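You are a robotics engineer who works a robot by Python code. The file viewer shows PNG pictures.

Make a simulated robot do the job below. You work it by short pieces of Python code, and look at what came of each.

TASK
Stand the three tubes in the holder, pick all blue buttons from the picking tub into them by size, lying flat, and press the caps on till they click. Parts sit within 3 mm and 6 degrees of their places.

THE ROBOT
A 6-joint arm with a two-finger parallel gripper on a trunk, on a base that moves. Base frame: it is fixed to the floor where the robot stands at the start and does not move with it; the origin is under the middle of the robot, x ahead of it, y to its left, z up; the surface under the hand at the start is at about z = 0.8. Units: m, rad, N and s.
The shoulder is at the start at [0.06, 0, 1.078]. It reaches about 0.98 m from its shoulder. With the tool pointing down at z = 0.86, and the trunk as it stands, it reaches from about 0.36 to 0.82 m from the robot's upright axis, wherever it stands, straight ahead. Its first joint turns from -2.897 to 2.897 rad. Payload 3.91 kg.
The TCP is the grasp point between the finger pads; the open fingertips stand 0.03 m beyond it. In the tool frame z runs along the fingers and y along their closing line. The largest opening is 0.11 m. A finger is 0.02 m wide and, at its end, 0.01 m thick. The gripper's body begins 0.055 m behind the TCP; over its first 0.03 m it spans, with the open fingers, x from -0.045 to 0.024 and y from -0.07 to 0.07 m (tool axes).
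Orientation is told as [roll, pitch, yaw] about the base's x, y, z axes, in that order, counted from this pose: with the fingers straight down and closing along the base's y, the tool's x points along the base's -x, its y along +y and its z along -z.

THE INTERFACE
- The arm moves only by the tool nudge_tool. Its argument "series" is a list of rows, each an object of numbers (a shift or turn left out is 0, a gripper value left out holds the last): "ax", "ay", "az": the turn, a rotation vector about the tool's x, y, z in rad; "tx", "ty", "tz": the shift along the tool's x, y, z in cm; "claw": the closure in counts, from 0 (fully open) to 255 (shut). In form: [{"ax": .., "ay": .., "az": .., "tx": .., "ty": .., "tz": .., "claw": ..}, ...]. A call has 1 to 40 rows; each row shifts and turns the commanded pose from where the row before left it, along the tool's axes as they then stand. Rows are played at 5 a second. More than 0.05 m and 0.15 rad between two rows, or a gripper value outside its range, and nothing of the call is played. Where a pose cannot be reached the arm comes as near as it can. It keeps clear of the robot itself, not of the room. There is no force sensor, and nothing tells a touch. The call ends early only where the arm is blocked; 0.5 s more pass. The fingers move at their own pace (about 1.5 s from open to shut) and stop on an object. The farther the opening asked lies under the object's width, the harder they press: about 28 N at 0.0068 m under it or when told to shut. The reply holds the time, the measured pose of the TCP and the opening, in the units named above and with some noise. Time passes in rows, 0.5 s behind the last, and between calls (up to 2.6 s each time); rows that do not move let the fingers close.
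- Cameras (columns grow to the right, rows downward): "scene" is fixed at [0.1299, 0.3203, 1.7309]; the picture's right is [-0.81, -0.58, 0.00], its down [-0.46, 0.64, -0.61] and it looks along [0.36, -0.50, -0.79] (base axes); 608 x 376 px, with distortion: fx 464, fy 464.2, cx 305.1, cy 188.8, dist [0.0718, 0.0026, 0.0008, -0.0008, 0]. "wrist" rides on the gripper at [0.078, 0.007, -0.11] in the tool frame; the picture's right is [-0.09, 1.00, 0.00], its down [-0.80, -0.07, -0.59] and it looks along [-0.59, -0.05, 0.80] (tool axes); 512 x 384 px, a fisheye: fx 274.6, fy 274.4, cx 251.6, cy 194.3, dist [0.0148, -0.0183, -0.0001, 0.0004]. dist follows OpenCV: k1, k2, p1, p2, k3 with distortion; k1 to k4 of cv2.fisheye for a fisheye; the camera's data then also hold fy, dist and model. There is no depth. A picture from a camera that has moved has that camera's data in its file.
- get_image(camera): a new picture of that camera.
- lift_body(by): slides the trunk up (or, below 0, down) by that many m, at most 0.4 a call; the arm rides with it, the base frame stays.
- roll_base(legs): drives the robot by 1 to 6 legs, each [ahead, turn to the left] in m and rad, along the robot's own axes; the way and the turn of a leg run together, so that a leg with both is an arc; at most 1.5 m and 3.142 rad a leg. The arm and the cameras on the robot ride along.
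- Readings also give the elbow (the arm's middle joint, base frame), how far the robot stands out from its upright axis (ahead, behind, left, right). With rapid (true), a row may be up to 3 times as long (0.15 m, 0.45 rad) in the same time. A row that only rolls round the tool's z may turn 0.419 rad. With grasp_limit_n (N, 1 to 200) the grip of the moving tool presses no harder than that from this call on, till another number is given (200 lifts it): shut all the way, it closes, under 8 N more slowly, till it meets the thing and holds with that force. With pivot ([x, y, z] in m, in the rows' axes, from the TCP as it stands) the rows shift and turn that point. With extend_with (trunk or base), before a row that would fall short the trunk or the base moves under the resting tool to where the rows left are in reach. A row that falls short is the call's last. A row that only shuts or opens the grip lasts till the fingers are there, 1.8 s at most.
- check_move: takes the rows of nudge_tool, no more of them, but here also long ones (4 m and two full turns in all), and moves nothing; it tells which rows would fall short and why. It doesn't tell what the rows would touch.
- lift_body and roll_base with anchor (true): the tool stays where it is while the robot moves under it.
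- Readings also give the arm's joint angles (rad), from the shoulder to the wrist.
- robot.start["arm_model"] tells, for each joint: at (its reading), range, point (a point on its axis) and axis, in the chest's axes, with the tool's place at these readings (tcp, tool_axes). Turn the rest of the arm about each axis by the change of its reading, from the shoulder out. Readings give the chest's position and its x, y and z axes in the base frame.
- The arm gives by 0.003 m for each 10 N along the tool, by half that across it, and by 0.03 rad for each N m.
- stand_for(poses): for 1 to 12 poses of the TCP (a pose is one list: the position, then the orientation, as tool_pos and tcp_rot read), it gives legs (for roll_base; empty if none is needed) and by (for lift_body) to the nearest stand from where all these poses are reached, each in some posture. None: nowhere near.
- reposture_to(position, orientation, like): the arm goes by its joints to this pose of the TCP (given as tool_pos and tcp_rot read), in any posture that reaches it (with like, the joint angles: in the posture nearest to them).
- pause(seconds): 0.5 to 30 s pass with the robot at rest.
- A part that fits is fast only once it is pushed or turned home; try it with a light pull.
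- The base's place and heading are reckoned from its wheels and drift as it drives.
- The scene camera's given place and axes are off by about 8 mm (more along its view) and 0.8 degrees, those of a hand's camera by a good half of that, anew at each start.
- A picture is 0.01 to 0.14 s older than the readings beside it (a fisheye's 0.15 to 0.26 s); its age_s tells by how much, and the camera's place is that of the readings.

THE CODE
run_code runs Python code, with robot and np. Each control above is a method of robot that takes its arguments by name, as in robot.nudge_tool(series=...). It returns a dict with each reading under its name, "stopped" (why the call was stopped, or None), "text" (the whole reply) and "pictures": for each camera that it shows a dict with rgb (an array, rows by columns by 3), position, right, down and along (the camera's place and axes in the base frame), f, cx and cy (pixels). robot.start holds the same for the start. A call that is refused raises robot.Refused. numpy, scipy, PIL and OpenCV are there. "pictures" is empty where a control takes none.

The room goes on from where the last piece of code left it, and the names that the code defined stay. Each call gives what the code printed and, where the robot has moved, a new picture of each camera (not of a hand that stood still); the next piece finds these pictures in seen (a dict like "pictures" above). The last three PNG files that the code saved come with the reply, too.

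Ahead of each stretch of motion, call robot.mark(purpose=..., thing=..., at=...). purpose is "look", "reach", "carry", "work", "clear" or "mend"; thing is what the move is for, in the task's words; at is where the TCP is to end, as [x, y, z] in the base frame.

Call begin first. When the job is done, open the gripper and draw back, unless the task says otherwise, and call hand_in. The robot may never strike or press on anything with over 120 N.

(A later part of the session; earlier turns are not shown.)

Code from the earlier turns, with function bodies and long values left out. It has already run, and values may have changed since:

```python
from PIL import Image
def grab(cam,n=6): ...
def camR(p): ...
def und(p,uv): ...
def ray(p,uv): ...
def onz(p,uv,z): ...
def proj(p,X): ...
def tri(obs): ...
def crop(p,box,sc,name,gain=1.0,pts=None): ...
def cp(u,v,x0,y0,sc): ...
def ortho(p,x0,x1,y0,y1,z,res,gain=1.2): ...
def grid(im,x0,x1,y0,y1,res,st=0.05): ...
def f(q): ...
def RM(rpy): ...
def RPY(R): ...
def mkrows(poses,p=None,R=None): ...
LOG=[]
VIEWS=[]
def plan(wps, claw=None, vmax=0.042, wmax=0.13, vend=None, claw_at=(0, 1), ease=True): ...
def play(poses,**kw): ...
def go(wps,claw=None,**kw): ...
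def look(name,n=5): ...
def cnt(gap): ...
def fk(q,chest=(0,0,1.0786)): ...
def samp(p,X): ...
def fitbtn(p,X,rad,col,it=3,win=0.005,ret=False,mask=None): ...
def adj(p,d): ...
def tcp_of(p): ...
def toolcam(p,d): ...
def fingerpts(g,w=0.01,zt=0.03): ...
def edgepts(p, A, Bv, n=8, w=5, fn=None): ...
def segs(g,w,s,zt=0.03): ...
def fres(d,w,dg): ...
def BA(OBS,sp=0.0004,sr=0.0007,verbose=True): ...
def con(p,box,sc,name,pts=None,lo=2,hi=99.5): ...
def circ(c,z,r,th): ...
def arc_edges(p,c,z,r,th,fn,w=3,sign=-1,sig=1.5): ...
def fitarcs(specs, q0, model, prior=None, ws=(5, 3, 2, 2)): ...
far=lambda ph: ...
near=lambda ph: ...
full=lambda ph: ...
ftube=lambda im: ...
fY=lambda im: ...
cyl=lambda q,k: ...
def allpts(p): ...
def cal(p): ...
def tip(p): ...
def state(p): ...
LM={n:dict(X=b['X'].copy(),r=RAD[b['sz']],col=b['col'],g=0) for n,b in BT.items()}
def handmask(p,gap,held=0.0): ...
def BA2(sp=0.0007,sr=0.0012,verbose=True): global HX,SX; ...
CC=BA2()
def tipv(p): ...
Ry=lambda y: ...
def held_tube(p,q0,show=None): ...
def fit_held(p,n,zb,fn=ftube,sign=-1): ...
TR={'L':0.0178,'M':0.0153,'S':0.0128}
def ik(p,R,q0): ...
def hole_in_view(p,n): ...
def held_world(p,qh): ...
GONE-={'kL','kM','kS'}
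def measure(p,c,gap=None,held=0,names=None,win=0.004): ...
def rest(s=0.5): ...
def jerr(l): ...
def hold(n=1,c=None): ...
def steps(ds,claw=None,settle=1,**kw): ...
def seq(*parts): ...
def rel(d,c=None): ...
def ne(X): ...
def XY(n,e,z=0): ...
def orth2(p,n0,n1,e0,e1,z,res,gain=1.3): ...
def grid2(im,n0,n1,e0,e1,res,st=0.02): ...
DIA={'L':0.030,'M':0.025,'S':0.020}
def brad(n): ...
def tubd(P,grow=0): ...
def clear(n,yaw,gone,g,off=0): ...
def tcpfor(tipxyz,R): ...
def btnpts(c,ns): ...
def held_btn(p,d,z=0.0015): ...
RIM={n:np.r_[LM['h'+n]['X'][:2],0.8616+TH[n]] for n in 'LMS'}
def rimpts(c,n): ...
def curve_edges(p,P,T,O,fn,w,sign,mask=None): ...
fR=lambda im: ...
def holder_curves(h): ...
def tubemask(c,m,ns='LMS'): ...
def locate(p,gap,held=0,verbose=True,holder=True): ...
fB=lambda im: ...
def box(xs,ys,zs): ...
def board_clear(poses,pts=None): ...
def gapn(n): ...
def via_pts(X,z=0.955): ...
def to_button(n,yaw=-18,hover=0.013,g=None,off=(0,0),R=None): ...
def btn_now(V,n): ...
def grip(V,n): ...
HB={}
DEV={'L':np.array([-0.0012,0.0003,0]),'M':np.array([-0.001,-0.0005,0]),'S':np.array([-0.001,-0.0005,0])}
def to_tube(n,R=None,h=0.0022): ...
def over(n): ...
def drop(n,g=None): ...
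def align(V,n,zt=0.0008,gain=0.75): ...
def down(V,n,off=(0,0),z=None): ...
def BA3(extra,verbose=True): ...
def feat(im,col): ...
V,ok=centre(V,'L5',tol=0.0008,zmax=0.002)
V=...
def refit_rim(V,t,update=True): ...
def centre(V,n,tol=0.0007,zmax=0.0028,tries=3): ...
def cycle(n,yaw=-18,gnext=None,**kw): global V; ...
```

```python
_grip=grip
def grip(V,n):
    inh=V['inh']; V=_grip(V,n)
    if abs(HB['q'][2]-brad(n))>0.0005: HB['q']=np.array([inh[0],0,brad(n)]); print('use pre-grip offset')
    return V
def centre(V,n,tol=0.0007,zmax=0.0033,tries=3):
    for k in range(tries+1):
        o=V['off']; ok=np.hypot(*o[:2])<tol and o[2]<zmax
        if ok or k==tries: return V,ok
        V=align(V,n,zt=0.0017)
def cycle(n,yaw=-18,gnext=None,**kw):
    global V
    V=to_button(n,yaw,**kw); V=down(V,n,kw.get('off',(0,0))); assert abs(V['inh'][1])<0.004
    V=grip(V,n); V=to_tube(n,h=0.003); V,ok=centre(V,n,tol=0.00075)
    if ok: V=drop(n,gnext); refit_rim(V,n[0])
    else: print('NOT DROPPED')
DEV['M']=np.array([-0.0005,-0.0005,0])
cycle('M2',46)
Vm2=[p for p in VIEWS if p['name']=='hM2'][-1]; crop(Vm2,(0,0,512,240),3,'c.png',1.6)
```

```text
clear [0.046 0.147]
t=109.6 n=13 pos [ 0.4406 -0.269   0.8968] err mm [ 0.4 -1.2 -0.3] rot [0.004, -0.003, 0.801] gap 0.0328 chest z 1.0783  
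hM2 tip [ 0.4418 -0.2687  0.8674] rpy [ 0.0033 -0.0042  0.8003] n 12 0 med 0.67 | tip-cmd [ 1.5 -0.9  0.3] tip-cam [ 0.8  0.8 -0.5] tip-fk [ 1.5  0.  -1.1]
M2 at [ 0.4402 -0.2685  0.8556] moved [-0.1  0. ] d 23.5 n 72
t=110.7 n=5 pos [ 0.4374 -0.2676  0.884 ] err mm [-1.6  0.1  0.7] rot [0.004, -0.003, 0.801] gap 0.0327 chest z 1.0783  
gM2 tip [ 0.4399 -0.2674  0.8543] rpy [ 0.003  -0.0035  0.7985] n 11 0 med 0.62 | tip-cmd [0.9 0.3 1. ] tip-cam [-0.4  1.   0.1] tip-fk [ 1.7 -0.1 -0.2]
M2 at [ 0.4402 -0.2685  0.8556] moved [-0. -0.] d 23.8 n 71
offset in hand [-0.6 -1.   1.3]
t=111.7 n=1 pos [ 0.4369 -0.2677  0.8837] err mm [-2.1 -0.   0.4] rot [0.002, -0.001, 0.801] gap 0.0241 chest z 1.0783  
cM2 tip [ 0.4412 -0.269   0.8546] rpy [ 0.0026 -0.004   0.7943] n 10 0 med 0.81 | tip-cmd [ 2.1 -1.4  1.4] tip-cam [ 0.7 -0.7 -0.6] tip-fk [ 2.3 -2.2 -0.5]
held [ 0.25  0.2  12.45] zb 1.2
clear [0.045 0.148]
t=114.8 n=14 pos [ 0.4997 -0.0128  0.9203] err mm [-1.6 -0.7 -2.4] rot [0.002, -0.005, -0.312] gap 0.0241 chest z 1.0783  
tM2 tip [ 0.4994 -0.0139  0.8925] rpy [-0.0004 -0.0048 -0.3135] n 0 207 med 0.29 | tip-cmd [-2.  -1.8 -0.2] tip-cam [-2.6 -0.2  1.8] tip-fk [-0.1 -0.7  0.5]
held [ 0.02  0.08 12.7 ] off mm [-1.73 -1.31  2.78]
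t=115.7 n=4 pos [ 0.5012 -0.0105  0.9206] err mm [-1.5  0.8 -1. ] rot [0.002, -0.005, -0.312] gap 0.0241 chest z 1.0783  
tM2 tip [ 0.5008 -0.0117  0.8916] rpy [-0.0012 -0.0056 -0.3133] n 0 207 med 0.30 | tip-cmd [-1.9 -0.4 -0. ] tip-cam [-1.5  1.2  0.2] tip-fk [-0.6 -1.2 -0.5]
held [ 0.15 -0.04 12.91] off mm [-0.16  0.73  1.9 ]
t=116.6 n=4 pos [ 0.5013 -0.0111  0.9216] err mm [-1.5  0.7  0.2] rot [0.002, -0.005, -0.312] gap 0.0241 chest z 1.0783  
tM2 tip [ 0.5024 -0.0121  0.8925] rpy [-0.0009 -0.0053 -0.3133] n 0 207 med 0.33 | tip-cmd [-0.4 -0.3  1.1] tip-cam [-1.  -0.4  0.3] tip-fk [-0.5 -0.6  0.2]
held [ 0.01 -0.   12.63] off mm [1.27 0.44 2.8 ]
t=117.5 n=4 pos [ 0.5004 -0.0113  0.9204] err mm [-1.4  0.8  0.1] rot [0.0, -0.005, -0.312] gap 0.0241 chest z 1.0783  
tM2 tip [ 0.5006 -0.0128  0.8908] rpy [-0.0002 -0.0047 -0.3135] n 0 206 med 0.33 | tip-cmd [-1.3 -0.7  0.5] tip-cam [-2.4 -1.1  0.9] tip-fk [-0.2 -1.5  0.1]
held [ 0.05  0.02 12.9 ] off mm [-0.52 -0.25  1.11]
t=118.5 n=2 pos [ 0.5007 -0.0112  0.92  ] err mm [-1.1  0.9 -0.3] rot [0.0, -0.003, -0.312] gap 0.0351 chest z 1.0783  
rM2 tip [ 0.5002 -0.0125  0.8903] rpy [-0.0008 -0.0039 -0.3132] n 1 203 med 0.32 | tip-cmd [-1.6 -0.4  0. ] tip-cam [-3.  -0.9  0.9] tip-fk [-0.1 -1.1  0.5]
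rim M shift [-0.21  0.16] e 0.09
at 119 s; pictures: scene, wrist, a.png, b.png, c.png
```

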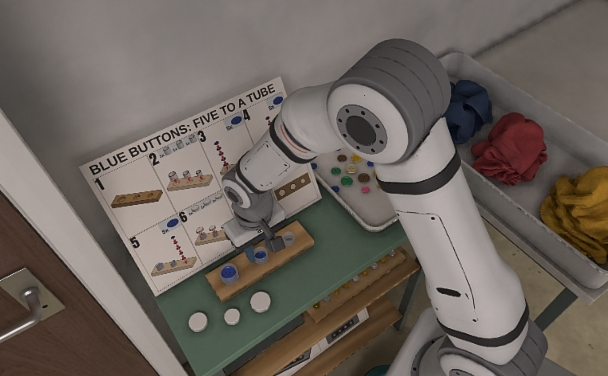

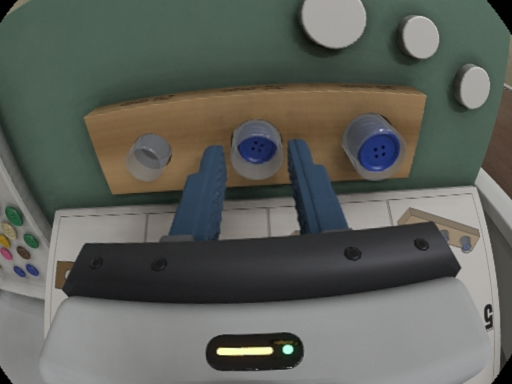

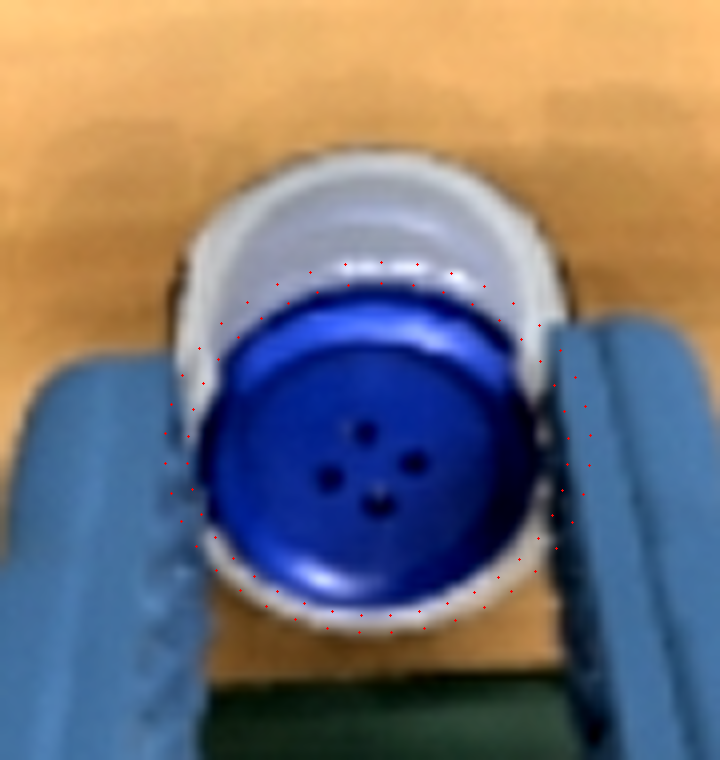

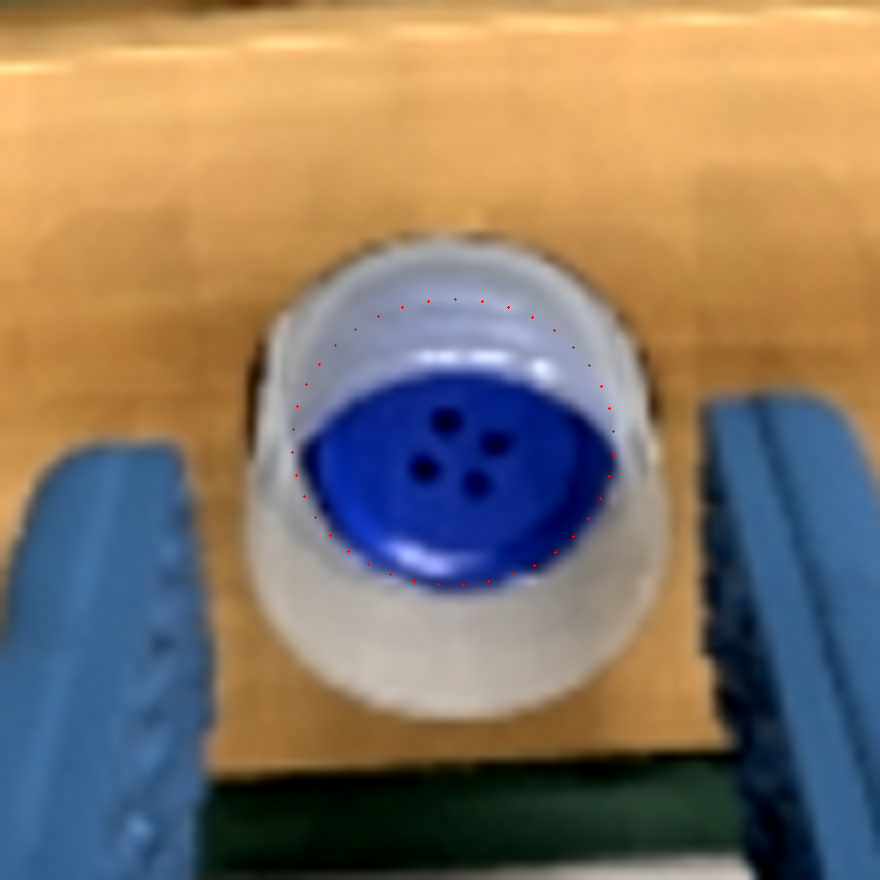

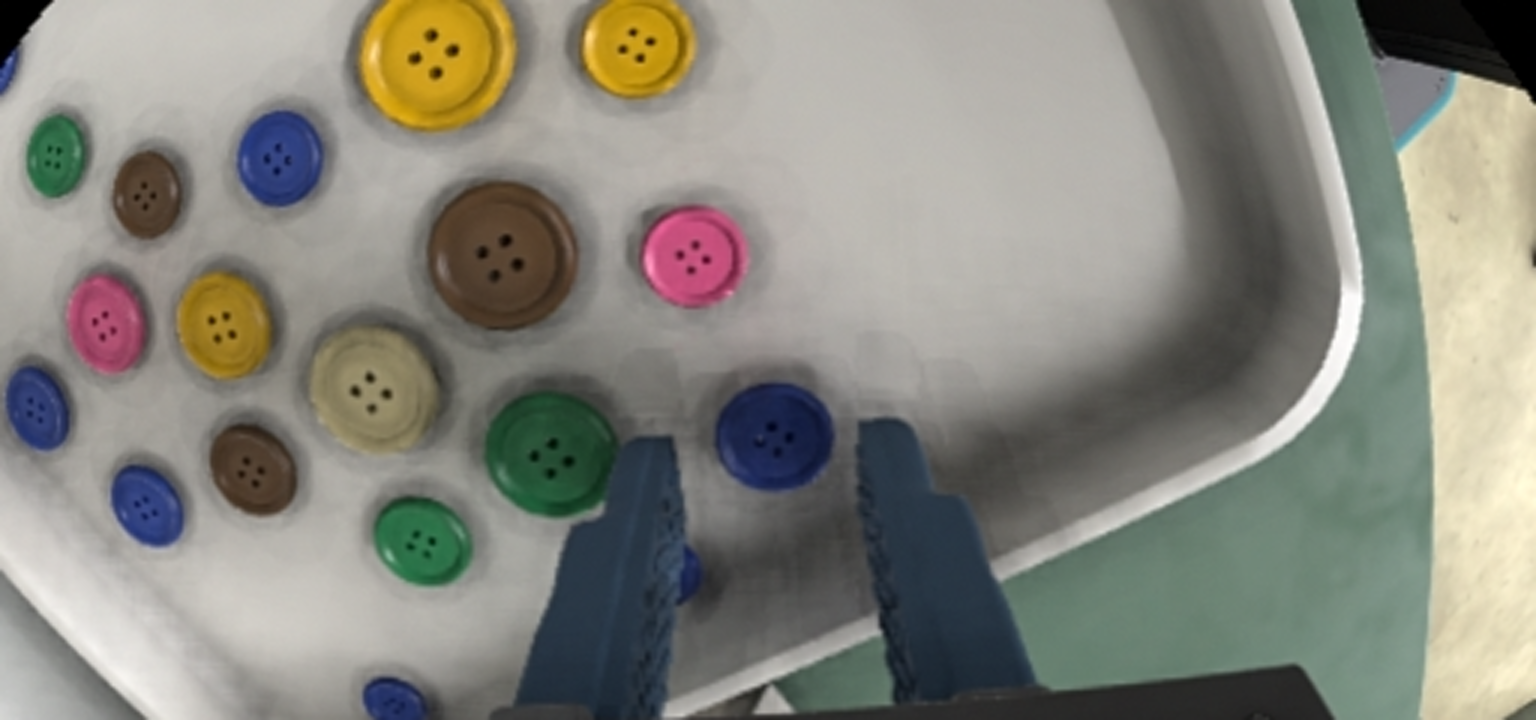

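```python
def cycle(n,yaw=-18,gnext=None,tol=0.0009,**kw):
    global V
    V=to_button(n,yaw,**kw); V=down(V,n,kw.get('off',(0,0))); assert abs(V['inh'][1])<0.004
    V=grip(V,n); V=to_tube(n,h=0.003); V,ok=centre(V,n,tol=tol)
    if ok: V=drop(n,gnext); refit_rim(V,n[0])
    else: print('NOT DROPPED')
DEV['M']=np.array([-0.0009,-0.0006,0])
print([(y,np.round(np.array(clear('M4',y,GONE,0.033)[:2])*1e3,1).tolist()) for y in range(-58,0,5)])
cycle('M4',-47)
```

```text
[(-58, [11.0, 4.1]), (-53, [9.1, 5.4]), (-48, [7.1, 6.9]), (-43, [5.3, 8.6]), (-38, [3.8, 10.4]), (-33, [2.8, 12.3]), (-28, [2.4, 14.4]), (-23, [2.6, 16.6]), (-18, [3.3, 18.8]), (-13, [4.0, 16.6]), (-8, [4.2, 14.4]), (-3, [4.2, 12.3])]
clear [0.053 0.023]
t=121.6 n=15 pos [ 0.5539 -0.3825  0.8966] err mm [ 0.5 -1.8 -0.5] rot [0.001, 0.003, -0.814] gap 0.0329 chest z 1.0783  
hM4 tip [ 0.5566 -0.3841  0.8674] rpy [ 0.001   0.0025 -0.822 ] n 10 0 med 0.69 | tip-cmd [ 3.2 -3.5  0.3] tip-cam [ 1.3 -1.8  1.1] tip-fk [ 2.7 -2.3 -0.3]
M4 at [ 0.5534 -0.3814  0.8556] moved [-0. -0.] d 23.3 n 72
t=122.7 n=5 pos [ 0.5495 -0.3801  0.8851] err mm [-1.5 -1.5  1.8] rot [0.0, -0.001, -0.815] gap 0.0332 chest z 1.0784  
gM4 tip [ 0.5535 -0.3811  0.8547] rpy [ 0.0012 -0.0025 -0.8214] n 9 0 med 0.71 | tip-cmd [ 2.5 -2.4  1.4] tip-cam [ 3.  -0.8  0.4] tip-fk [ 2.2 -2.1 -0.3]
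M4 at [ 0.5534 -0.3814  0.8556] moved [ 0. -0.] d 23.6 n 72
offset in hand [ 0.2 -0.3  0.9]
t=123.9 n=1 pos [ 0.5501 -0.3798  0.8842] err mm [-0.9 -1.2  0.9] rot [0.001, -0.003, -0.822] gap 0.024 chest z 1.0783  
cM4 tip [ 0.5533 -0.3803  0.8546] rpy [ 0.0011 -0.0054 -0.826 ] n 8 0 med 0.84 | tip-cmd [ 2.3 -1.7  1.4] tip-cam [ 2.1 -1.2 -0.3] tip-fk [ 2.9 -2.1 -0.4]
held [ 0.82 -0.22 12.34] zb 1.3
clear [0.052 0.026]
t=127.0 n=15 pos [ 0.501  -0.0083  0.9244] err mm [-0.1  3.   1.7] rot [-0.004, 0.0, -0.317] gap 0.024 chest z 1.0783  
tM4 tip [ 0.5003 -0.0096  0.8946] rpy [-0.0068  0.0001 -0.3177] n 0 211 med 0.31 | tip-cmd [-0.8  1.7  1.9] tip-cam [-1.2  1.1 -0.1] tip-fk [-0.2 -0.4 -0.4]
held [ 0.97 -0.04 12.62] off mm [0.31 2.44 4.88]
t=127.9 n=4 pos [ 0.5009 -0.0105  0.9193] err mm [ 0.1  2.4 -0.2] rot [-0.004, 0.0, -0.318] gap 0.024 chest z 1.0783  
tM4 tip [ 0.4997 -0.0108  0.8909] rpy [-0.0068 -0.0006 -0.3189] n 0 208 med 0.28 | tip-cmd [-1.2  2.1  1.4] tip-cam [-1.5 -0.8  1.8] tip-fk [-0.5 -0.7  0.3]
held [ 0.97 -0.07 12.73] off mm [-0.35  1.23  1.19]
t=128.8 n=4 pos [ 0.4999 -0.0119  0.919 ] err mm [-1.2  1.8 -0.5] rot [-0.002, -0.003, -0.319] gap 0.024 chest z 1.0783  
tM4 tip [ 0.5003 -0.0128  0.8907] rpy [-0.0043 -0.0009 -0.3192] n 0 207 med 0.35 | tip-cmd [-0.8  0.9  1.2] tip-cam [-0.7 -0.6  0.7] tip-fk [-0.9 -1.1 -0.3]
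held [ 1.22 -0.14 13.03] off mm [ 0.55 -0.89  1.01]
t=129.7 n=4 pos [ 0.5    -0.0114  0.9205] err mm [-0.7  1.7  1. ] rot [-0.004, -0.005, -0.319] gap 0.024 chest z 1.0783  
tM4 tip [ 0.4997 -0.0127  0.8907] rpy [-0.0049 -0.002  -0.319 ] n 0 207 med 0.32 | tip-cmd [-1.   0.4  1.2] tip-cam [-1.1  0.5  1.3] tip-fk [-1.3 -0.7 -0.5]
held [ 1.22 -0.04 13.04] off mm [-0.06 -0.75  1.04]
t=130.7 n=2 pos [ 0.5    -0.0114  0.9203] err mm [-0.7  1.7  0.8] rot [-0.002, -0.005, -0.319] gap 0.0328 chest z 1.0783  
rM4 tip [ 0.4997 -0.0127  0.8906] rpy [-0.0036 -0.0027 -0.3192] n 0 203 med 0.33 | tip-cmd [-0.9  0.4  1. ] tip-cam [-1.2  0.4  1.3] tip-fk [-0.8 -1.   0.2]
rim M shift [0.81 0.24] e 0.11
at 131 s; pictures: scene, wrist, a.png, b.png
```

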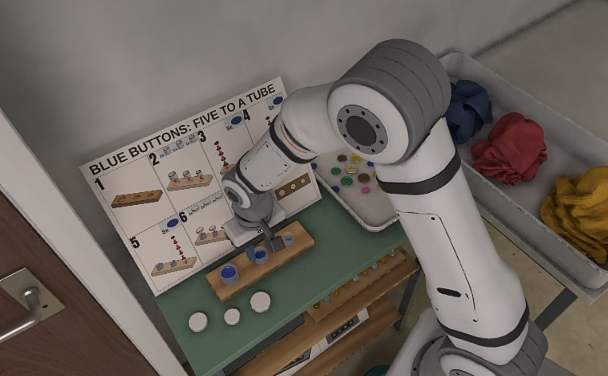

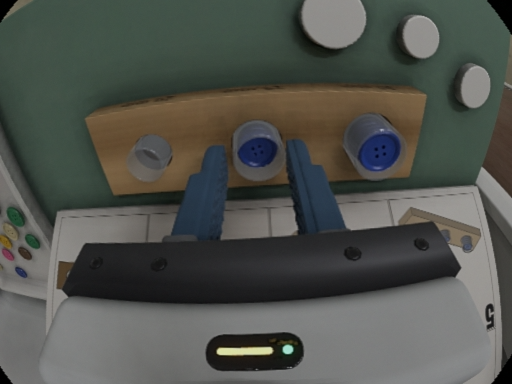

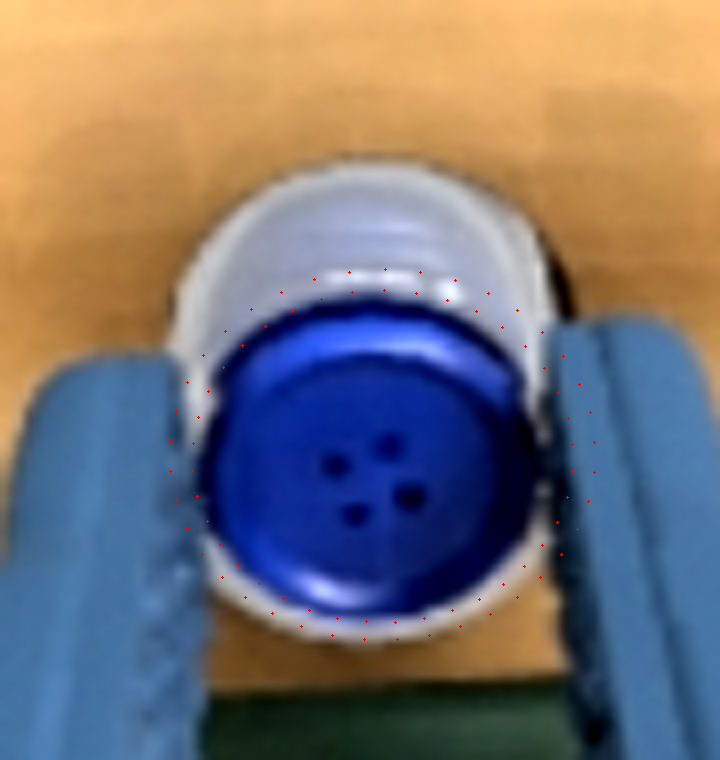

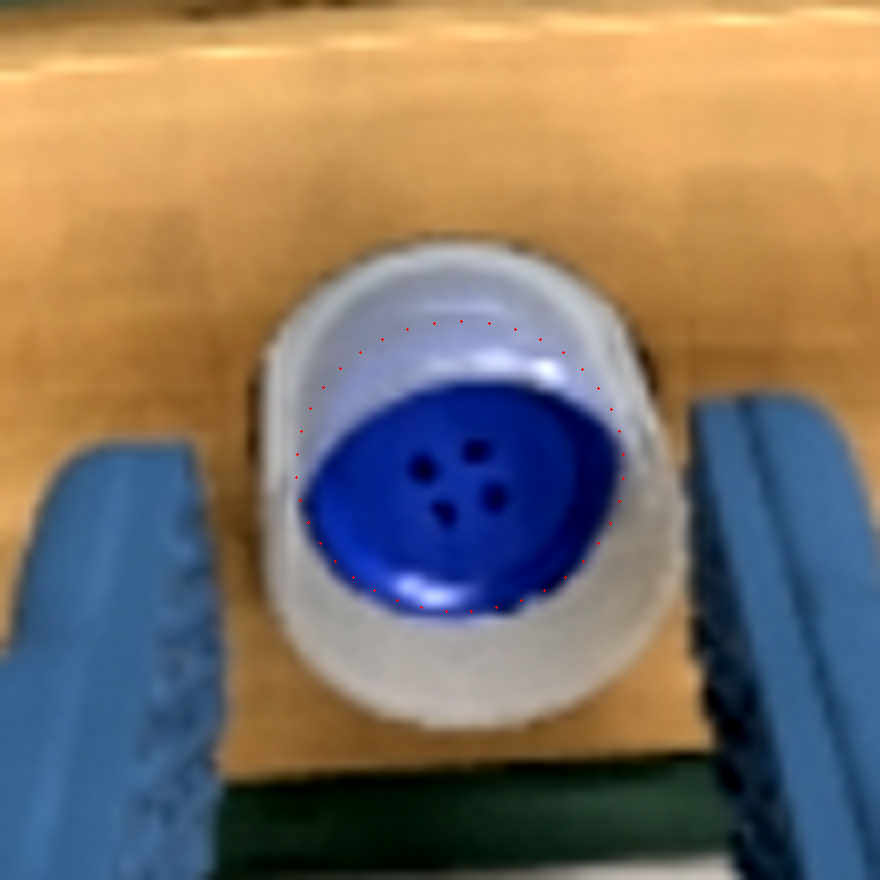

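```python
def held_btn(p,d,z=0.0015,both=False):
    tc=held_tube(p,None)
    fb=lambda im:im[...,2]-0.9*im[...,1]
    sp=[(tc,'t',lambda ph:ph+np.linspace(-1.0,1.0,30),fb,-1)]
    q,e,E=fitarcs(sp,[0,0],lambda q,k:(q[:2],z,d/2),prior=lambda q:[q[1]/0.0001],ws=(7,3,2)); return np.r_[q,d/2],e,tc
def rim_hover(V,t):
    fn=lambda im:im[...,0]
    sp=[(V['c'],'i',lambda ph:ph+np.pi+np.linspace(-0.75,0.75,30),fn,1)]
    q,e,E=fitarcs(sp,RIM[t][:2],lambda q,k:(q[:2],RIM[t][2],TR[t]-0.0020),ws=(3,2,1.5)); return q,e
for i,p in enumerate(VIEWS):
    if p['name'][0]=='t' and p['name'][1] in 'LM' and 'c' in p:
        t=p['name'][1]; q,e=rim_hover(p,t); print(p['name'],'z %.1f'%((p['tip'][2]-RIM[t][2])*1e3),np.round((q-LM['h'+t]['X'][:2])*1e3,2),round(e,2),'held',np.round(held_btn(p,DIA[t],0.0018)[0][:2]*1e3,2))
    if p['name'][0]=='r' and 'c' in p:
        t=p['name'][1]; q,e=rim_hover(p,t)
        q2,e2,E=fitarcs([(p['c'],'t',lambda ph:ph+np.linspace(-1.05,1.05,30),fB,-1)],RIM[t][:2],lambda q,k:(q[:2],RIM[t][2],TR[t]),ws=(3,2,2))
        print('  ',p['name'],np.round((q-LM['h'+t]['X'][:2])*1e3,2),round(e,2),'far',np.round((q2-LM['h'+t]['X'][:2])*1e3,2))
```

```text
tL2 z 2.7 [-0.4  -0.13] 0.22 held [-0.38 -0.25]
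   rL2 [-0.78 -1.19] 0.2 far [-0.4  -0.83]
tL3 z 2.1 [-0.55 -0.48] 0.15 held [0.35 0.09]
tL3 z 1.1 [-0.52 -0.41] 0.12 held [0.6 0.6]
tL3 z 1.0 [-0.52 -0.4 ] 0.15 held [0.09 0.09]
tL3 z 0.9 [-0.48 -0.89] 0.13 held [0.4  0.05]
   rL3 [-0.49 -0.6 ] 0.17 far [-0.59 -0.71]
tL4 z 2.6 [-0.42 -0.74] 0.14 held [0.52 0.04]
tL4 z 1.0 [-0.43 -0.7 ] 0.18 held [0.54 0.04]
   rL4 [-0.45 -0.67] 0.19 far [-0.55 -0.69]
tL1 z 1.4 [-0.45 -0.67] 0.13 held [-0.24 -0.01]
tL1 z 0.9 [-0.4  -0.69] 0.18 held [0.34 0.12]
   rL1 [-0.57 -0.74] 0.2 far [-0.62 -0.85]
tL5 z 0.9 [0.37 0.3 ] 0.21 held [-0.97 -0.5 ]
tL5 z 0.8 [0.53 0.6 ] 0.16 held [-1.03 -0.53]
   rL5 [ 0.44 -0.48] 0.39 far [ 0.16 -0.1 ]
tM3 z 3.2 [0.28 1.03] 0.28 held [-0.69  0.04]
tM3 z 1.9 [0.27 1.46] 0.31 held [-0.6   0.01]
   rM3 [0.41 0.89] 0.19 far [0.41 0.86]
tM1 z 1.0 [0.49 0.99] 0.12 held [-2.01 -0.11]
tM1 z 1.0 [0.04 0.53] 0.08 held [-1.81  0.06]
   rM1 [0.1  0.53] 0.15 far [0.04 0.54]
tM2 z 2.8 [-0.12  0.36] 0.13 held [0.06 0.01]
tM2 z 1.9 [0.01 0.67] 0.14 held [0.11 0.7 ]
tM2 z 2.8 [0.06 0.62] 0.13 held [-0.16 -0.02]
tM2 z 1.1 [-0.27  0.57] 0.13 held [0.14 0.01]
   rM2 [-0.21  0.75] 0.15 far [-0.17  0.67]
tM4 z 4.9 [-0.34  0.73] 0.14 held [ 0.74 -0.04]
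tM4 z 1.2 [-0.21  1.15] 0.14 held [0.84 0.59]
tM4 z 1.0 [ 0.14 -0.38] 0.12 held [ 1.44 -0.01]
tM4 z 1.0 [-0.5  -0.31] 0.13 held [1.47 0.05]
   rM4 [0.74 1.86] 0.12 far [0.65 0.91]
at 131 s; pictures: none, as the robot has not moved
```

```python
RIM['M'][:2]=LM['hM']['X'][:2]+[0.0002,0.0008]
def over(n):
    t=n[0]; V=look('t'+n); c=locate(V,LOG[-1]['finger_gap'],0.003); q,e,tc=held_btn(V,2*brad(n),HB['zb'])
    HB.setdefault('xs',[]).append(q[0]-0.0002); qx=float(np.median(HB['xs'][-3:]))
    rq,re=rim_hover(V,t)
    if re<0.25 and np.hypot(*(rq-LM['h'+t]['X'][:2]))<0.002: RIM[t][:2]=0.75*rq+0.25*RIM[t][:2]
    B_=held_world(V,np.r_[qx,0,HB['zb']]); o=B_-RIM[t]; o[2]=V['tip'][2]-RIM[t][2]; V['off']=o
    print('held',np.round(q*1e3,2),'rim',np.round((rq-LM['h'+t]['X'][:2])*1e3,2),round(re,2),'off mm',np.round(o*1e3,2)); con(V,(210,100,300,195),8,'a.png',rimpts(c,t)); return V
def grip(V,n):
    inh=V['inh']; V=_grip(V,n); HB['xs']=[]
    if abs(HB['q'][0]-inh[0])>0.0012: HB['q']=np.array([inh[0],0,brad(n)]); print('use pre-grip offset')
    return V
def centre(V,n,tol=0.0007,zmax=0.004,tries=3):
    for k in range(tries+1):
        o=V['off']; ok=np.hypot(*o[:2])<tol and o[2]<zmax
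        if ok or k==tries: return V,ok
        V=align(V,n,zt=0.0026)
def cycle(n,yaw=-18,gnext=None,tol=0.0009,**kw):
    global V
    V=to_button(n,yaw,**kw); V=down(V,n,kw.get('off',(0,0))); assert abs(V['inh'][1])<0.004
    V=grip(V,n); V=to_tube(n,h=0.0033); V,ok=centre(V,n,tol=tol)
    if ok: V=drop(n,gnext); refit_rim(V,n[0])
    else: print('NOT DROPPED')
DEV['M']=np.array([-0.0009,-0.0002,0.0002])
cycle('M5',-18,gnext=0.031,off=(-0.001,0))
```

```text
clear [0.058 0.023]
t=134.1 n=16 pos [ 0.5439 -0.4228  0.8969] err mm [-3.7  0.5 -0.2] rot [0.002, 0.0, -0.316] gap 0.0329 chest z 1.0783  
hM5 tip [ 0.5472 -0.4247  0.8662] rpy [ 0.0033 -0.0012 -0.3235] n 9 0 med 0.56 | tip-cmd [-0.5 -1.4 -0.9] tip-cam [ 1.5 -1.1 -1.5] tip-fk [ 3.  -2.2 -1.3]
M5 at [ 0.5485 -0.4243  0.8556] moved [-0.1  0. ] d 23.2 n 72
t=135.1 n=5 pos [ 0.5475 -0.4232  0.8833] err mm [-0.4 -0.4 -1.2] rot [0.002, 0.0, -0.316] gap 0.0329 chest z 1.0783  
gM5 tip [ 0.5488 -0.4252  0.8542] rpy [ 0.0032 -0.0027 -0.3238] n 10 0 med 0.83 | tip-cmd [ 0.9 -2.4 -0.3] tip-cam [ 2.2 -2.2 -0.5] tip-fk [ 1.7 -1.7 -1.7]
M5 at [ 0.5485 -0.4242  0.8556] moved [-0.1  0.1] d 23.6 n 72
offset in hand [-0.5  0.8  1.4]
t=136.4 n=1 pos [ 0.5449 -0.4242  0.884 ] err mm [-3.  -1.4 -0.5] rot [0.0, 0.0, -0.316] gap 0.0236 chest z 1.0783  
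cM5 tip [ 0.5482 -0.4264  0.8541] rpy [ 0.0021 -0.0029 -0.325 ] n 9 0 med 0.69 | tip-cmd [ 0.2 -3.6 -0.4] tip-cam [ 0.6 -1.4 -0.9] tip-fk [ 2.  -3.3 -0.5]
held [-0.45 -0.11 12.5 ] zb 1.8
clear [0.055 0.023]
t=139.7 n=16 pos [ 0.5008 -0.0136  0.9234] err mm [-1.8 -1.5  0.6] rot [0.0, 0.0, -0.316] gap 0.0236 chest z 1.0783  
tM5 tip [ 0.5025 -0.0141  0.8929] rpy [-0.0023  0.0011 -0.319 ] n 0 206 med 0.36 | tip-cmd [-0.2 -2.   0.1] tip-cam [-1.8 -1.2  0.9] tip-fk [ 0.2 -1.2 -0.1]
held [-0.18 -0.02 12.5 ] rim [-0.13  0.2 ] 0.15 off mm [ 1.1  -1.28  3.19]
t=140.6 n=4 pos [ 0.5014 -0.0119  0.9218] err mm [-0.4 -0.6 -0.4] rot [0.0, 0.0, -0.316] gap 0.0236 chest z 1.0783  
tM5 tip [ 0.5014 -0.0128  0.8928] rpy [-0.0019  0.0008 -0.3184] n 1 209 med 0.34 | tip-cmd [-0.4 -1.6  0.6] tip-cam [-0.8 -0.1  0.1] tip-fk [-1.5 -0.7 -0.8]
held [-0.1  0.  12.5] rim [-0.2  0.3] 0.19 off mm [ 0.12 -0.01  3.13]
t=141.4 n=2 pos [ 0.5015 -0.0119  0.9216] err mm [-0.3 -0.6 -0.6] rot [0.0, 0.0, -0.316] gap 0.0308 chest z 1.0783  
rM5 tip [ 0.5015 -0.0129  0.8926] rpy [-0.0016  0.001  -0.3183] n 1 207 med 0.36 | tip-cmd [-0.3 -1.6  0.4] tip-cam [-0.7 -0.2  0.1] tip-fk [-1.  -0.8 -0.2]
rim M shift [-0.12 -0.1 ] e 0.11
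at 141 s; pictures: scene, wrist, a.png, b.png
```

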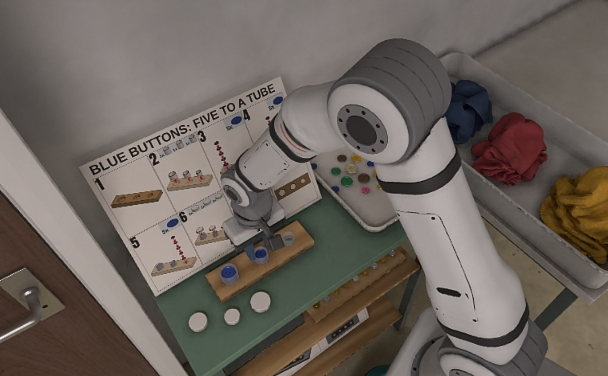

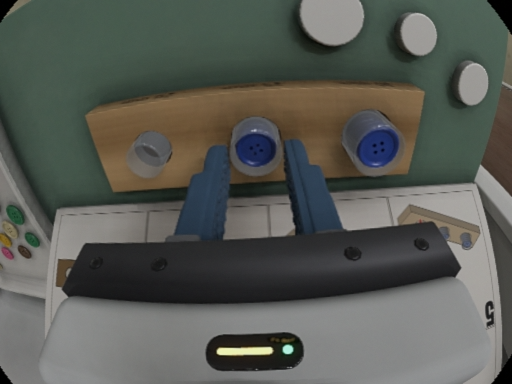

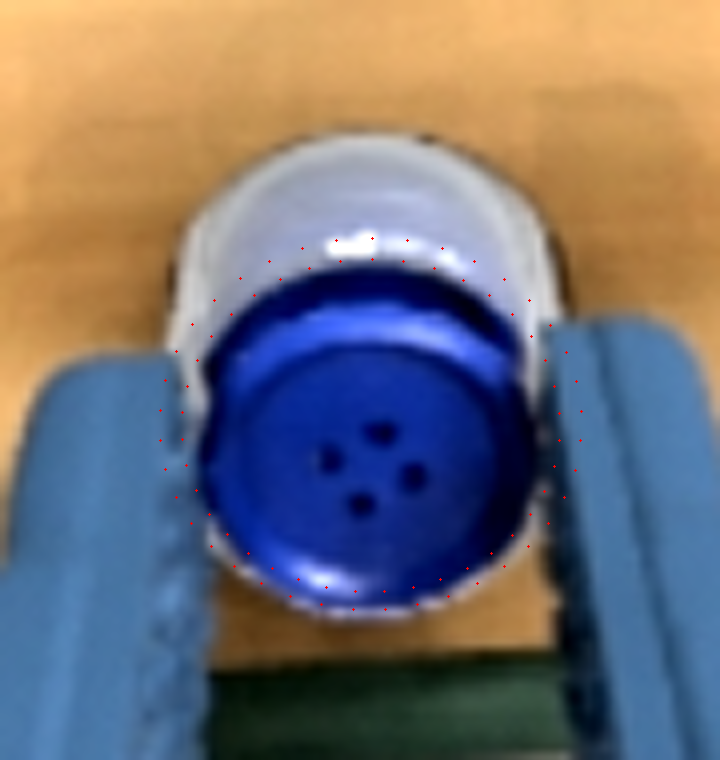

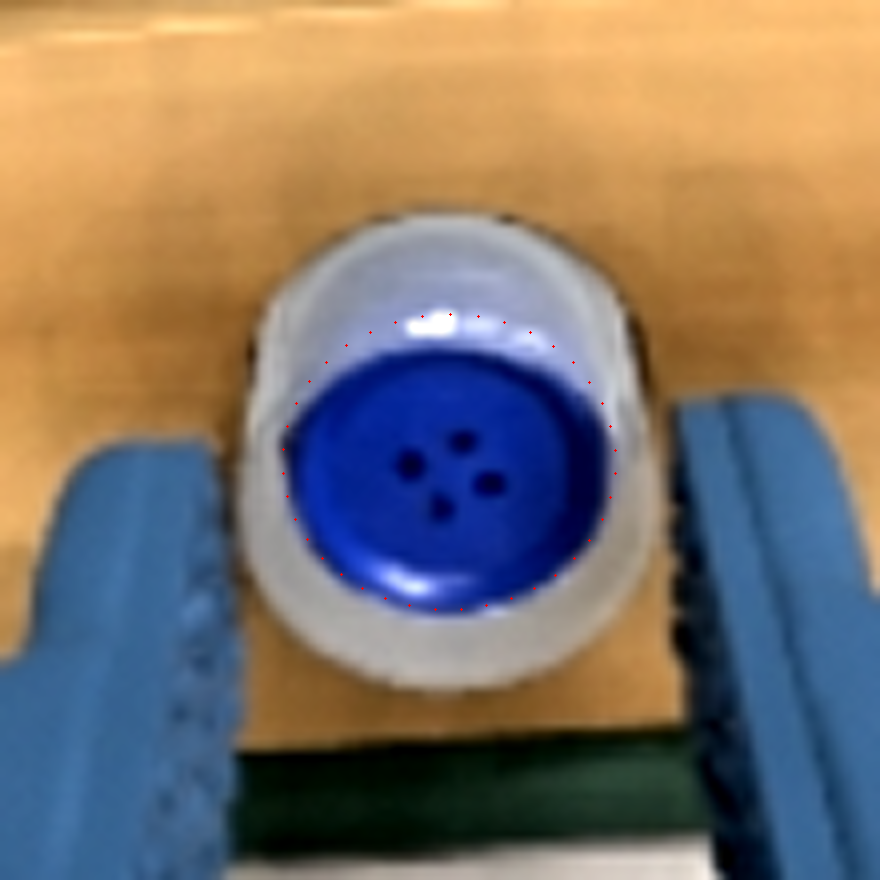

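```python
def vw(n): return [p for p in VIEWS if p['name']==n][-1]
def enh(im): 
    a=im.astype(np.float32); l,h=np.percentile(a,[8,99]); return np.clip((a-l)/(h-l)*255,0,255).astype(np.uint8)
B3=(0.37,0.47,0.25,0.35)
Image.fromarray(np.hstack([grid2(enh(orth2(vw(n)['c'],*B3,0.8541,0.0002)),*B3,0.0002,0.01) for n in('hL3','hL4','hM3')])).save('a.png')
B3=(0.50,0.69,0.26,0.36)
Image.fromarray(np.hstack([grid2(enh(orth2(vw(n)['c'],*B3,0.8541,0.00025)),*B3,0.00025,0.01) for n in('hM3','hM5','hM4')])).save('b.png')
crop(vw('hM3'),(0,0,512,240),3,'c.png',1.6)
# bin rim height
print(tri([(CC['S0'],cp(950,228,0,0,2.5)),(CC['W1'],np.array([133,258]))]))
```

```text
(array([ 0.5722, -0.6399,  0.8475]), [array([ 0.1, -0.2]), array([ 0.2, -0.2])])
at 141 s; pictures: a.png, b.png, c.png
```

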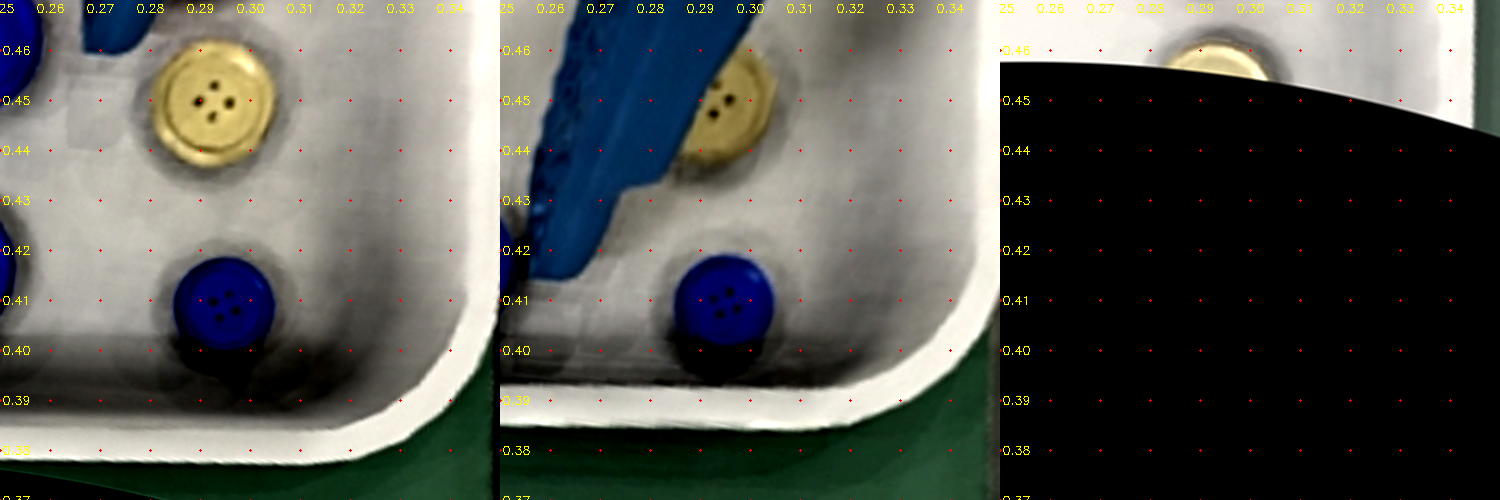

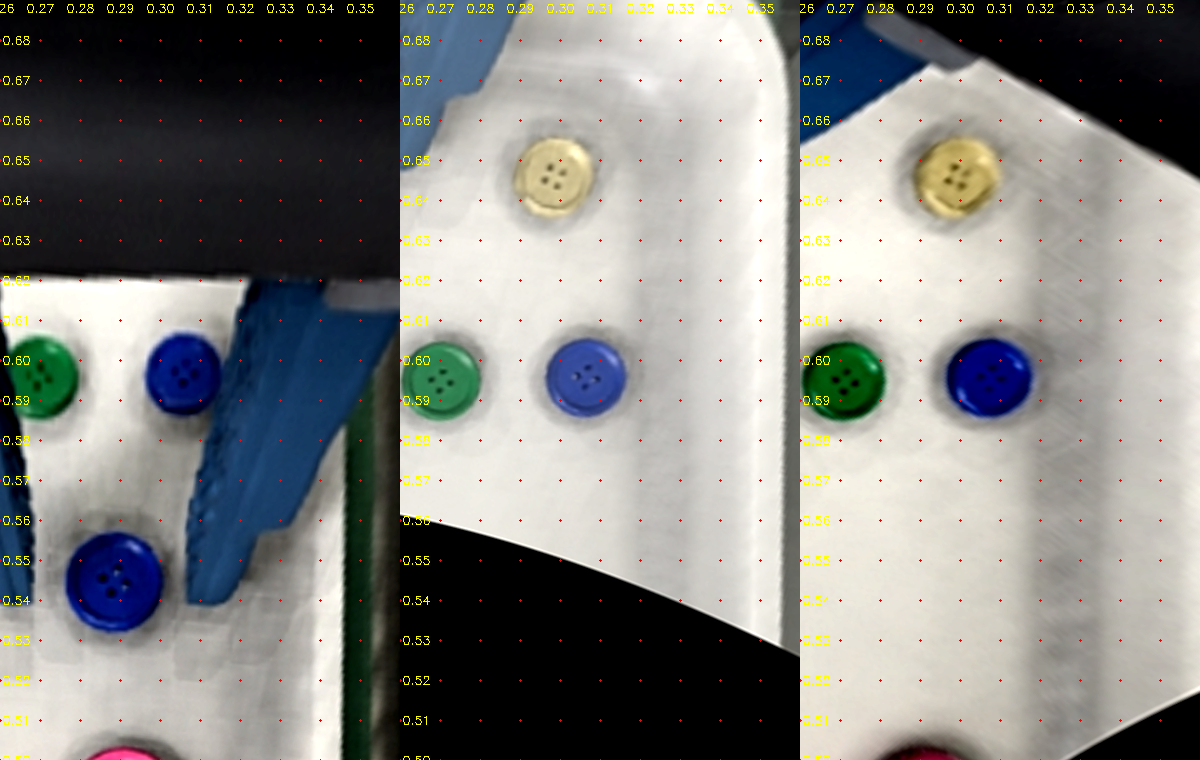

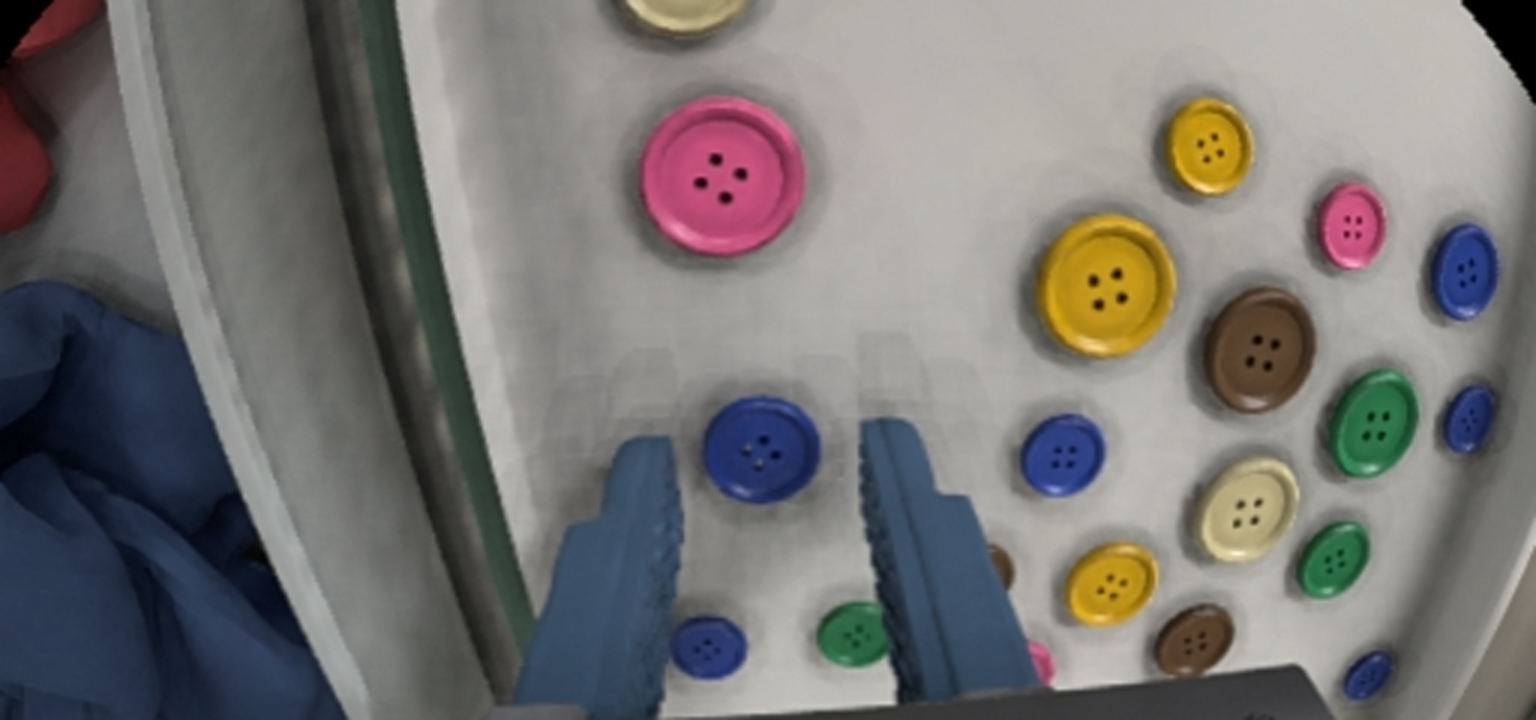

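```python
refit_rim(V,'S')
DEV['S']=np.array([-0.0009,-0.0008,0])
cycle('S2',-23,tol=0.0007)
```

```text
rim S shift [ 0.05 -0.11] e 0.12
clear [0.059 0.125]
t=144.7 n=15 pos [ 0.4521 -0.3803  0.895 ] err mm [-0.8  1.8 -2.1] rot [0.001, -0.001, -0.397] gap 0.0285 chest z 1.0783  
hS2 tip [ 0.4545 -0.3819  0.8656] rpy [ 0.0006 -0.0026 -0.4033] n 9 0 med 1.07 | tip-cmd [ 1.6  0.2 -1.5] tip-cam [ 1.7 -1.8  0.5] tip-fk [ 2.2 -2.1 -0.2]
S2 at [ 0.453  -0.3829  0.8556] moved [ 0.1 -0.1] d 18.3 n 71
t=145.8 n=5 pos [ 0.4508 -0.3814  0.8846] err mm [-1.   1.4 -0.5] rot [0.001, -0.003, -0.397] gap 0.0285 chest z 1.0783  
gS2 tip [ 0.4541 -0.3836  0.854 ] rpy [-0.0003 -0.0046 -0.4036] n 9 0 med 0.87 | tip-cmd [ 2.3 -0.7 -1.1] tip-cam [ 1.2 -1.5 -0.7] tip-fk [ 2.  -2.3 -1.7]
S2 at [ 0.453  -0.3829  0.8556] moved [ 0.1 -0.1] d 18.7 n 71
offset in hand [-1.3  0.2  1.6]
t=147.1 n=1 pos [ 0.4511 -0.3815  0.8846] err mm [-0.7  1.3 -0.5] rot [0.001, -0.001, -0.397] gap 0.0188 chest z 1.0783  
cS2 tip [ 0.4543 -0.3836  0.8539] rpy [-0.0003 -0.0038 -0.4038] n 9 0 med 0.82 | tip-cmd [ 2.5 -0.8 -1.2] tip-cam [ 1.2 -1.6 -0.9] tip-fk [ 2.2 -2.3 -1.2]
held [-1.6   0.06 10.  ] zb 2.0
clear [0.054 0.126]
t=150.0 n=14 pos [ 0.4771 -0.081   0.9176] err mm [-3.5 -1.9 -2.3] rot [0.002, -0.006, -0.318] gap 0.0188 chest z 1.0783  
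tS2 tip [ 0.478  -0.0802  0.888 ] rpy [ 0.001  -0.0015 -0.3192] n 2 158 med 0.33 | tip-cmd [-2.7 -1.1 -1.9] tip-cam [-0.   0.1  0.1] tip-fk [ 0.4 -0.6 -0.4]
held [ 0.74  1.59 10.  ] rim [-0.3  0.6] 0.29 off mm [ 0.25 -1.07  1.43]
t=150.8 n=4 pos [ 0.4786 -0.0784  0.918 ] err mm [-1.8 -0.  -1.9] rot [0.002, -0.006, -0.318] gap 0.0188 chest z 1.0783  
tS2 tip [ 0.4782 -0.0791  0.8895] rpy [ 0.0008 -0.0023 -0.3191] n 2 157 med 0.37 | tip-cmd [-2.2 -0.7 -0.4] tip-cam [-1.7 -0.2  0.8] tip-fk [-0.8 -0.6 -0.2]
held [-0.57  0.93 10.  ] rim [-0.33  0.31] 0.37 off mm [-0.16  0.26  2.89]
t=151.6 n=2 pos [ 0.4788 -0.0784  0.9178] err mm [-1.6 -0.  -2.1] rot [0.002, -0.006, -0.318] gap 0.0278 chest z 1.0783  
rS2 tip [ 0.4785 -0.079   0.8891] rpy [ 0.0007 -0.0023 -0.3192] n 2 150 med 0.34 | tip-cmd [-2.  -0.7 -0.8] tip-cam [-1.6 -0.3  0.6] tip-fk [-0.2 -0.6  0.2]
rim S shift [-0.62  0.23] e 0.13
at 152 s; pictures: scene, wrist, a.png, b.png
```

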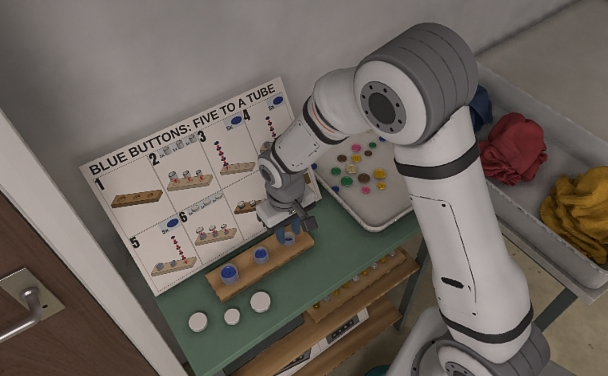

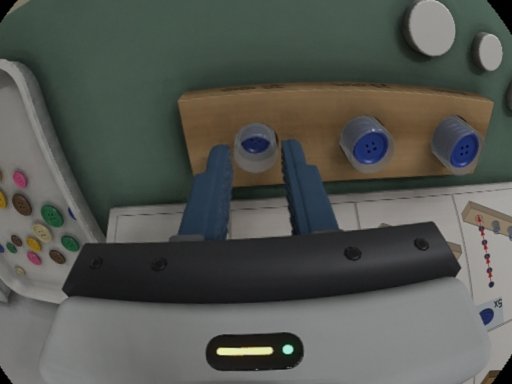

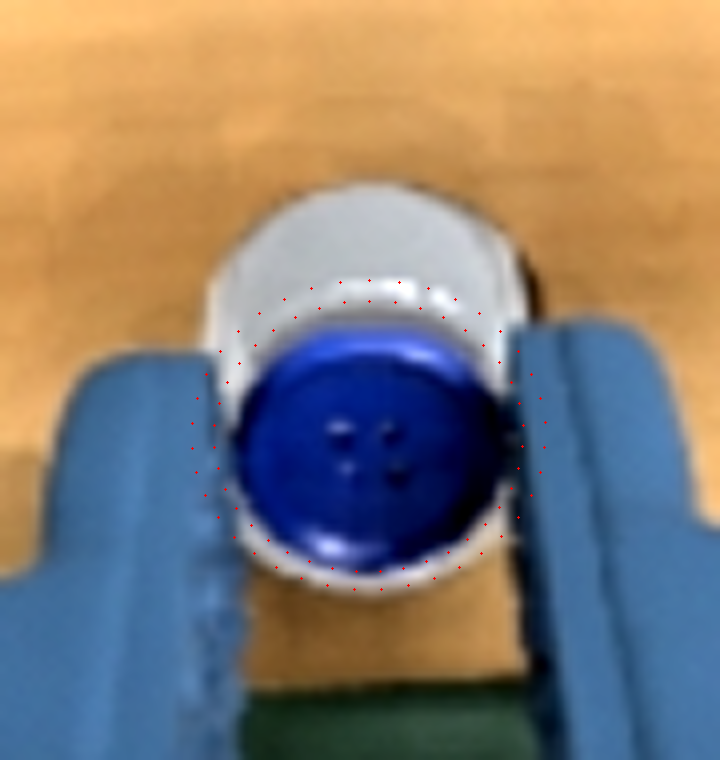

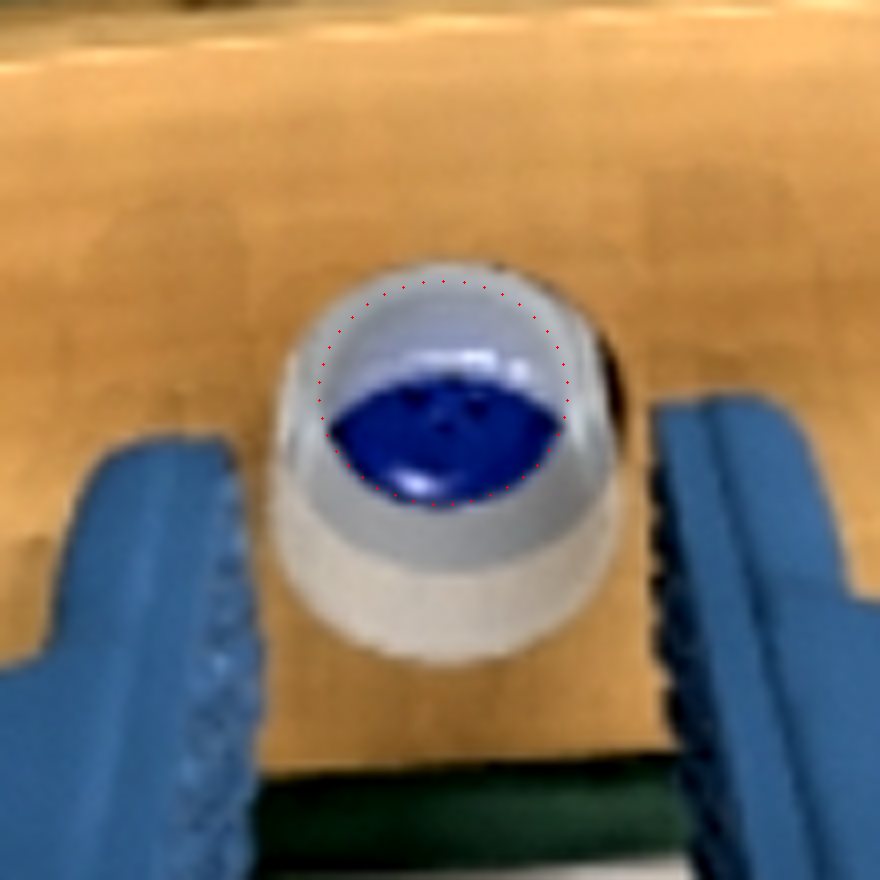

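```python
def held_btn(p,d,z=0.0015,x0=0.0,dr=-0.0003):
    tc=held_tube(p,None)
    sp=[(tc,'t',lambda ph:ph+np.linspace(-0.85,0.85,30),lambda im:im[...,0],1)]
    q,e,E=fitarcs(sp,[x0],lambda q,k:([q[0],0],z,d/2+dr),ws=(5,3,2)); return np.r_[q,0,d/2],e,tc
cur=None
for p in VIEWS:
    nm=p['name']
    if 'c' not in p or len(nm)!=3 or nm[1] not in 'LMS': continue
    if nm[0]=='g' and 'inh' in p: print(nm,'pre %.2f'%(p['inh'][0]*1e3),end=' | '); x0=p['inh'][0]
    if nm[0]=='c': zb=0.8559-p['tip'][2]
    if nm[0] in 'ct' and nm[1:] not in('L2','L3'):
        q,e,_=held_btn(p,DIA[nm[1]],zb,x0); print('%s %.2f (%.2f)'%(nm[0],q[0]*1e3,e),end=' ')
    if nm[0]=='r': print()
```

```text
gL4 pre 0.44 | c -0.43 (0.25) t -0.41 (0.19) t -0.43 (0.19) 
gL1 pre -0.15 | c -0.26 (0.14) t -0.19 (0.19) t -0.20 (0.17) 
gL5 pre -0.52 | c -1.02 (0.16) t -0.74 (0.20) t -0.71 (0.20) 
gM3 pre -1.07 | c -1.22 (0.34) t -1.08 (0.31) t -1.05 (0.26) 
gM1 pre -2.24 | c -2.57 (0.14) t -2.55 (0.18) t -2.49 (0.17) 
gM2 pre -0.62 | c -0.32 (0.20) t -0.24 (0.17) t -0.15 (0.32) t -0.36 (0.24) t -0.19 (0.33) 
gM4 pre 0.20 | c 0.74 (0.12) t 0.65 (0.19) t 0.77 (0.17) t 0.75 (0.17) t 0.74 (0.18) 
gM5 pre -0.54 | c -0.71 (0.28) t -0.72 (0.18) t -0.72 (0.27) 
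gS2 pre -1.28 | c -1.56 (0.32) t -1.30 (0.34) t -1.33 (0.29)
at 152 s; pictures: none, as the robot has not moved
```

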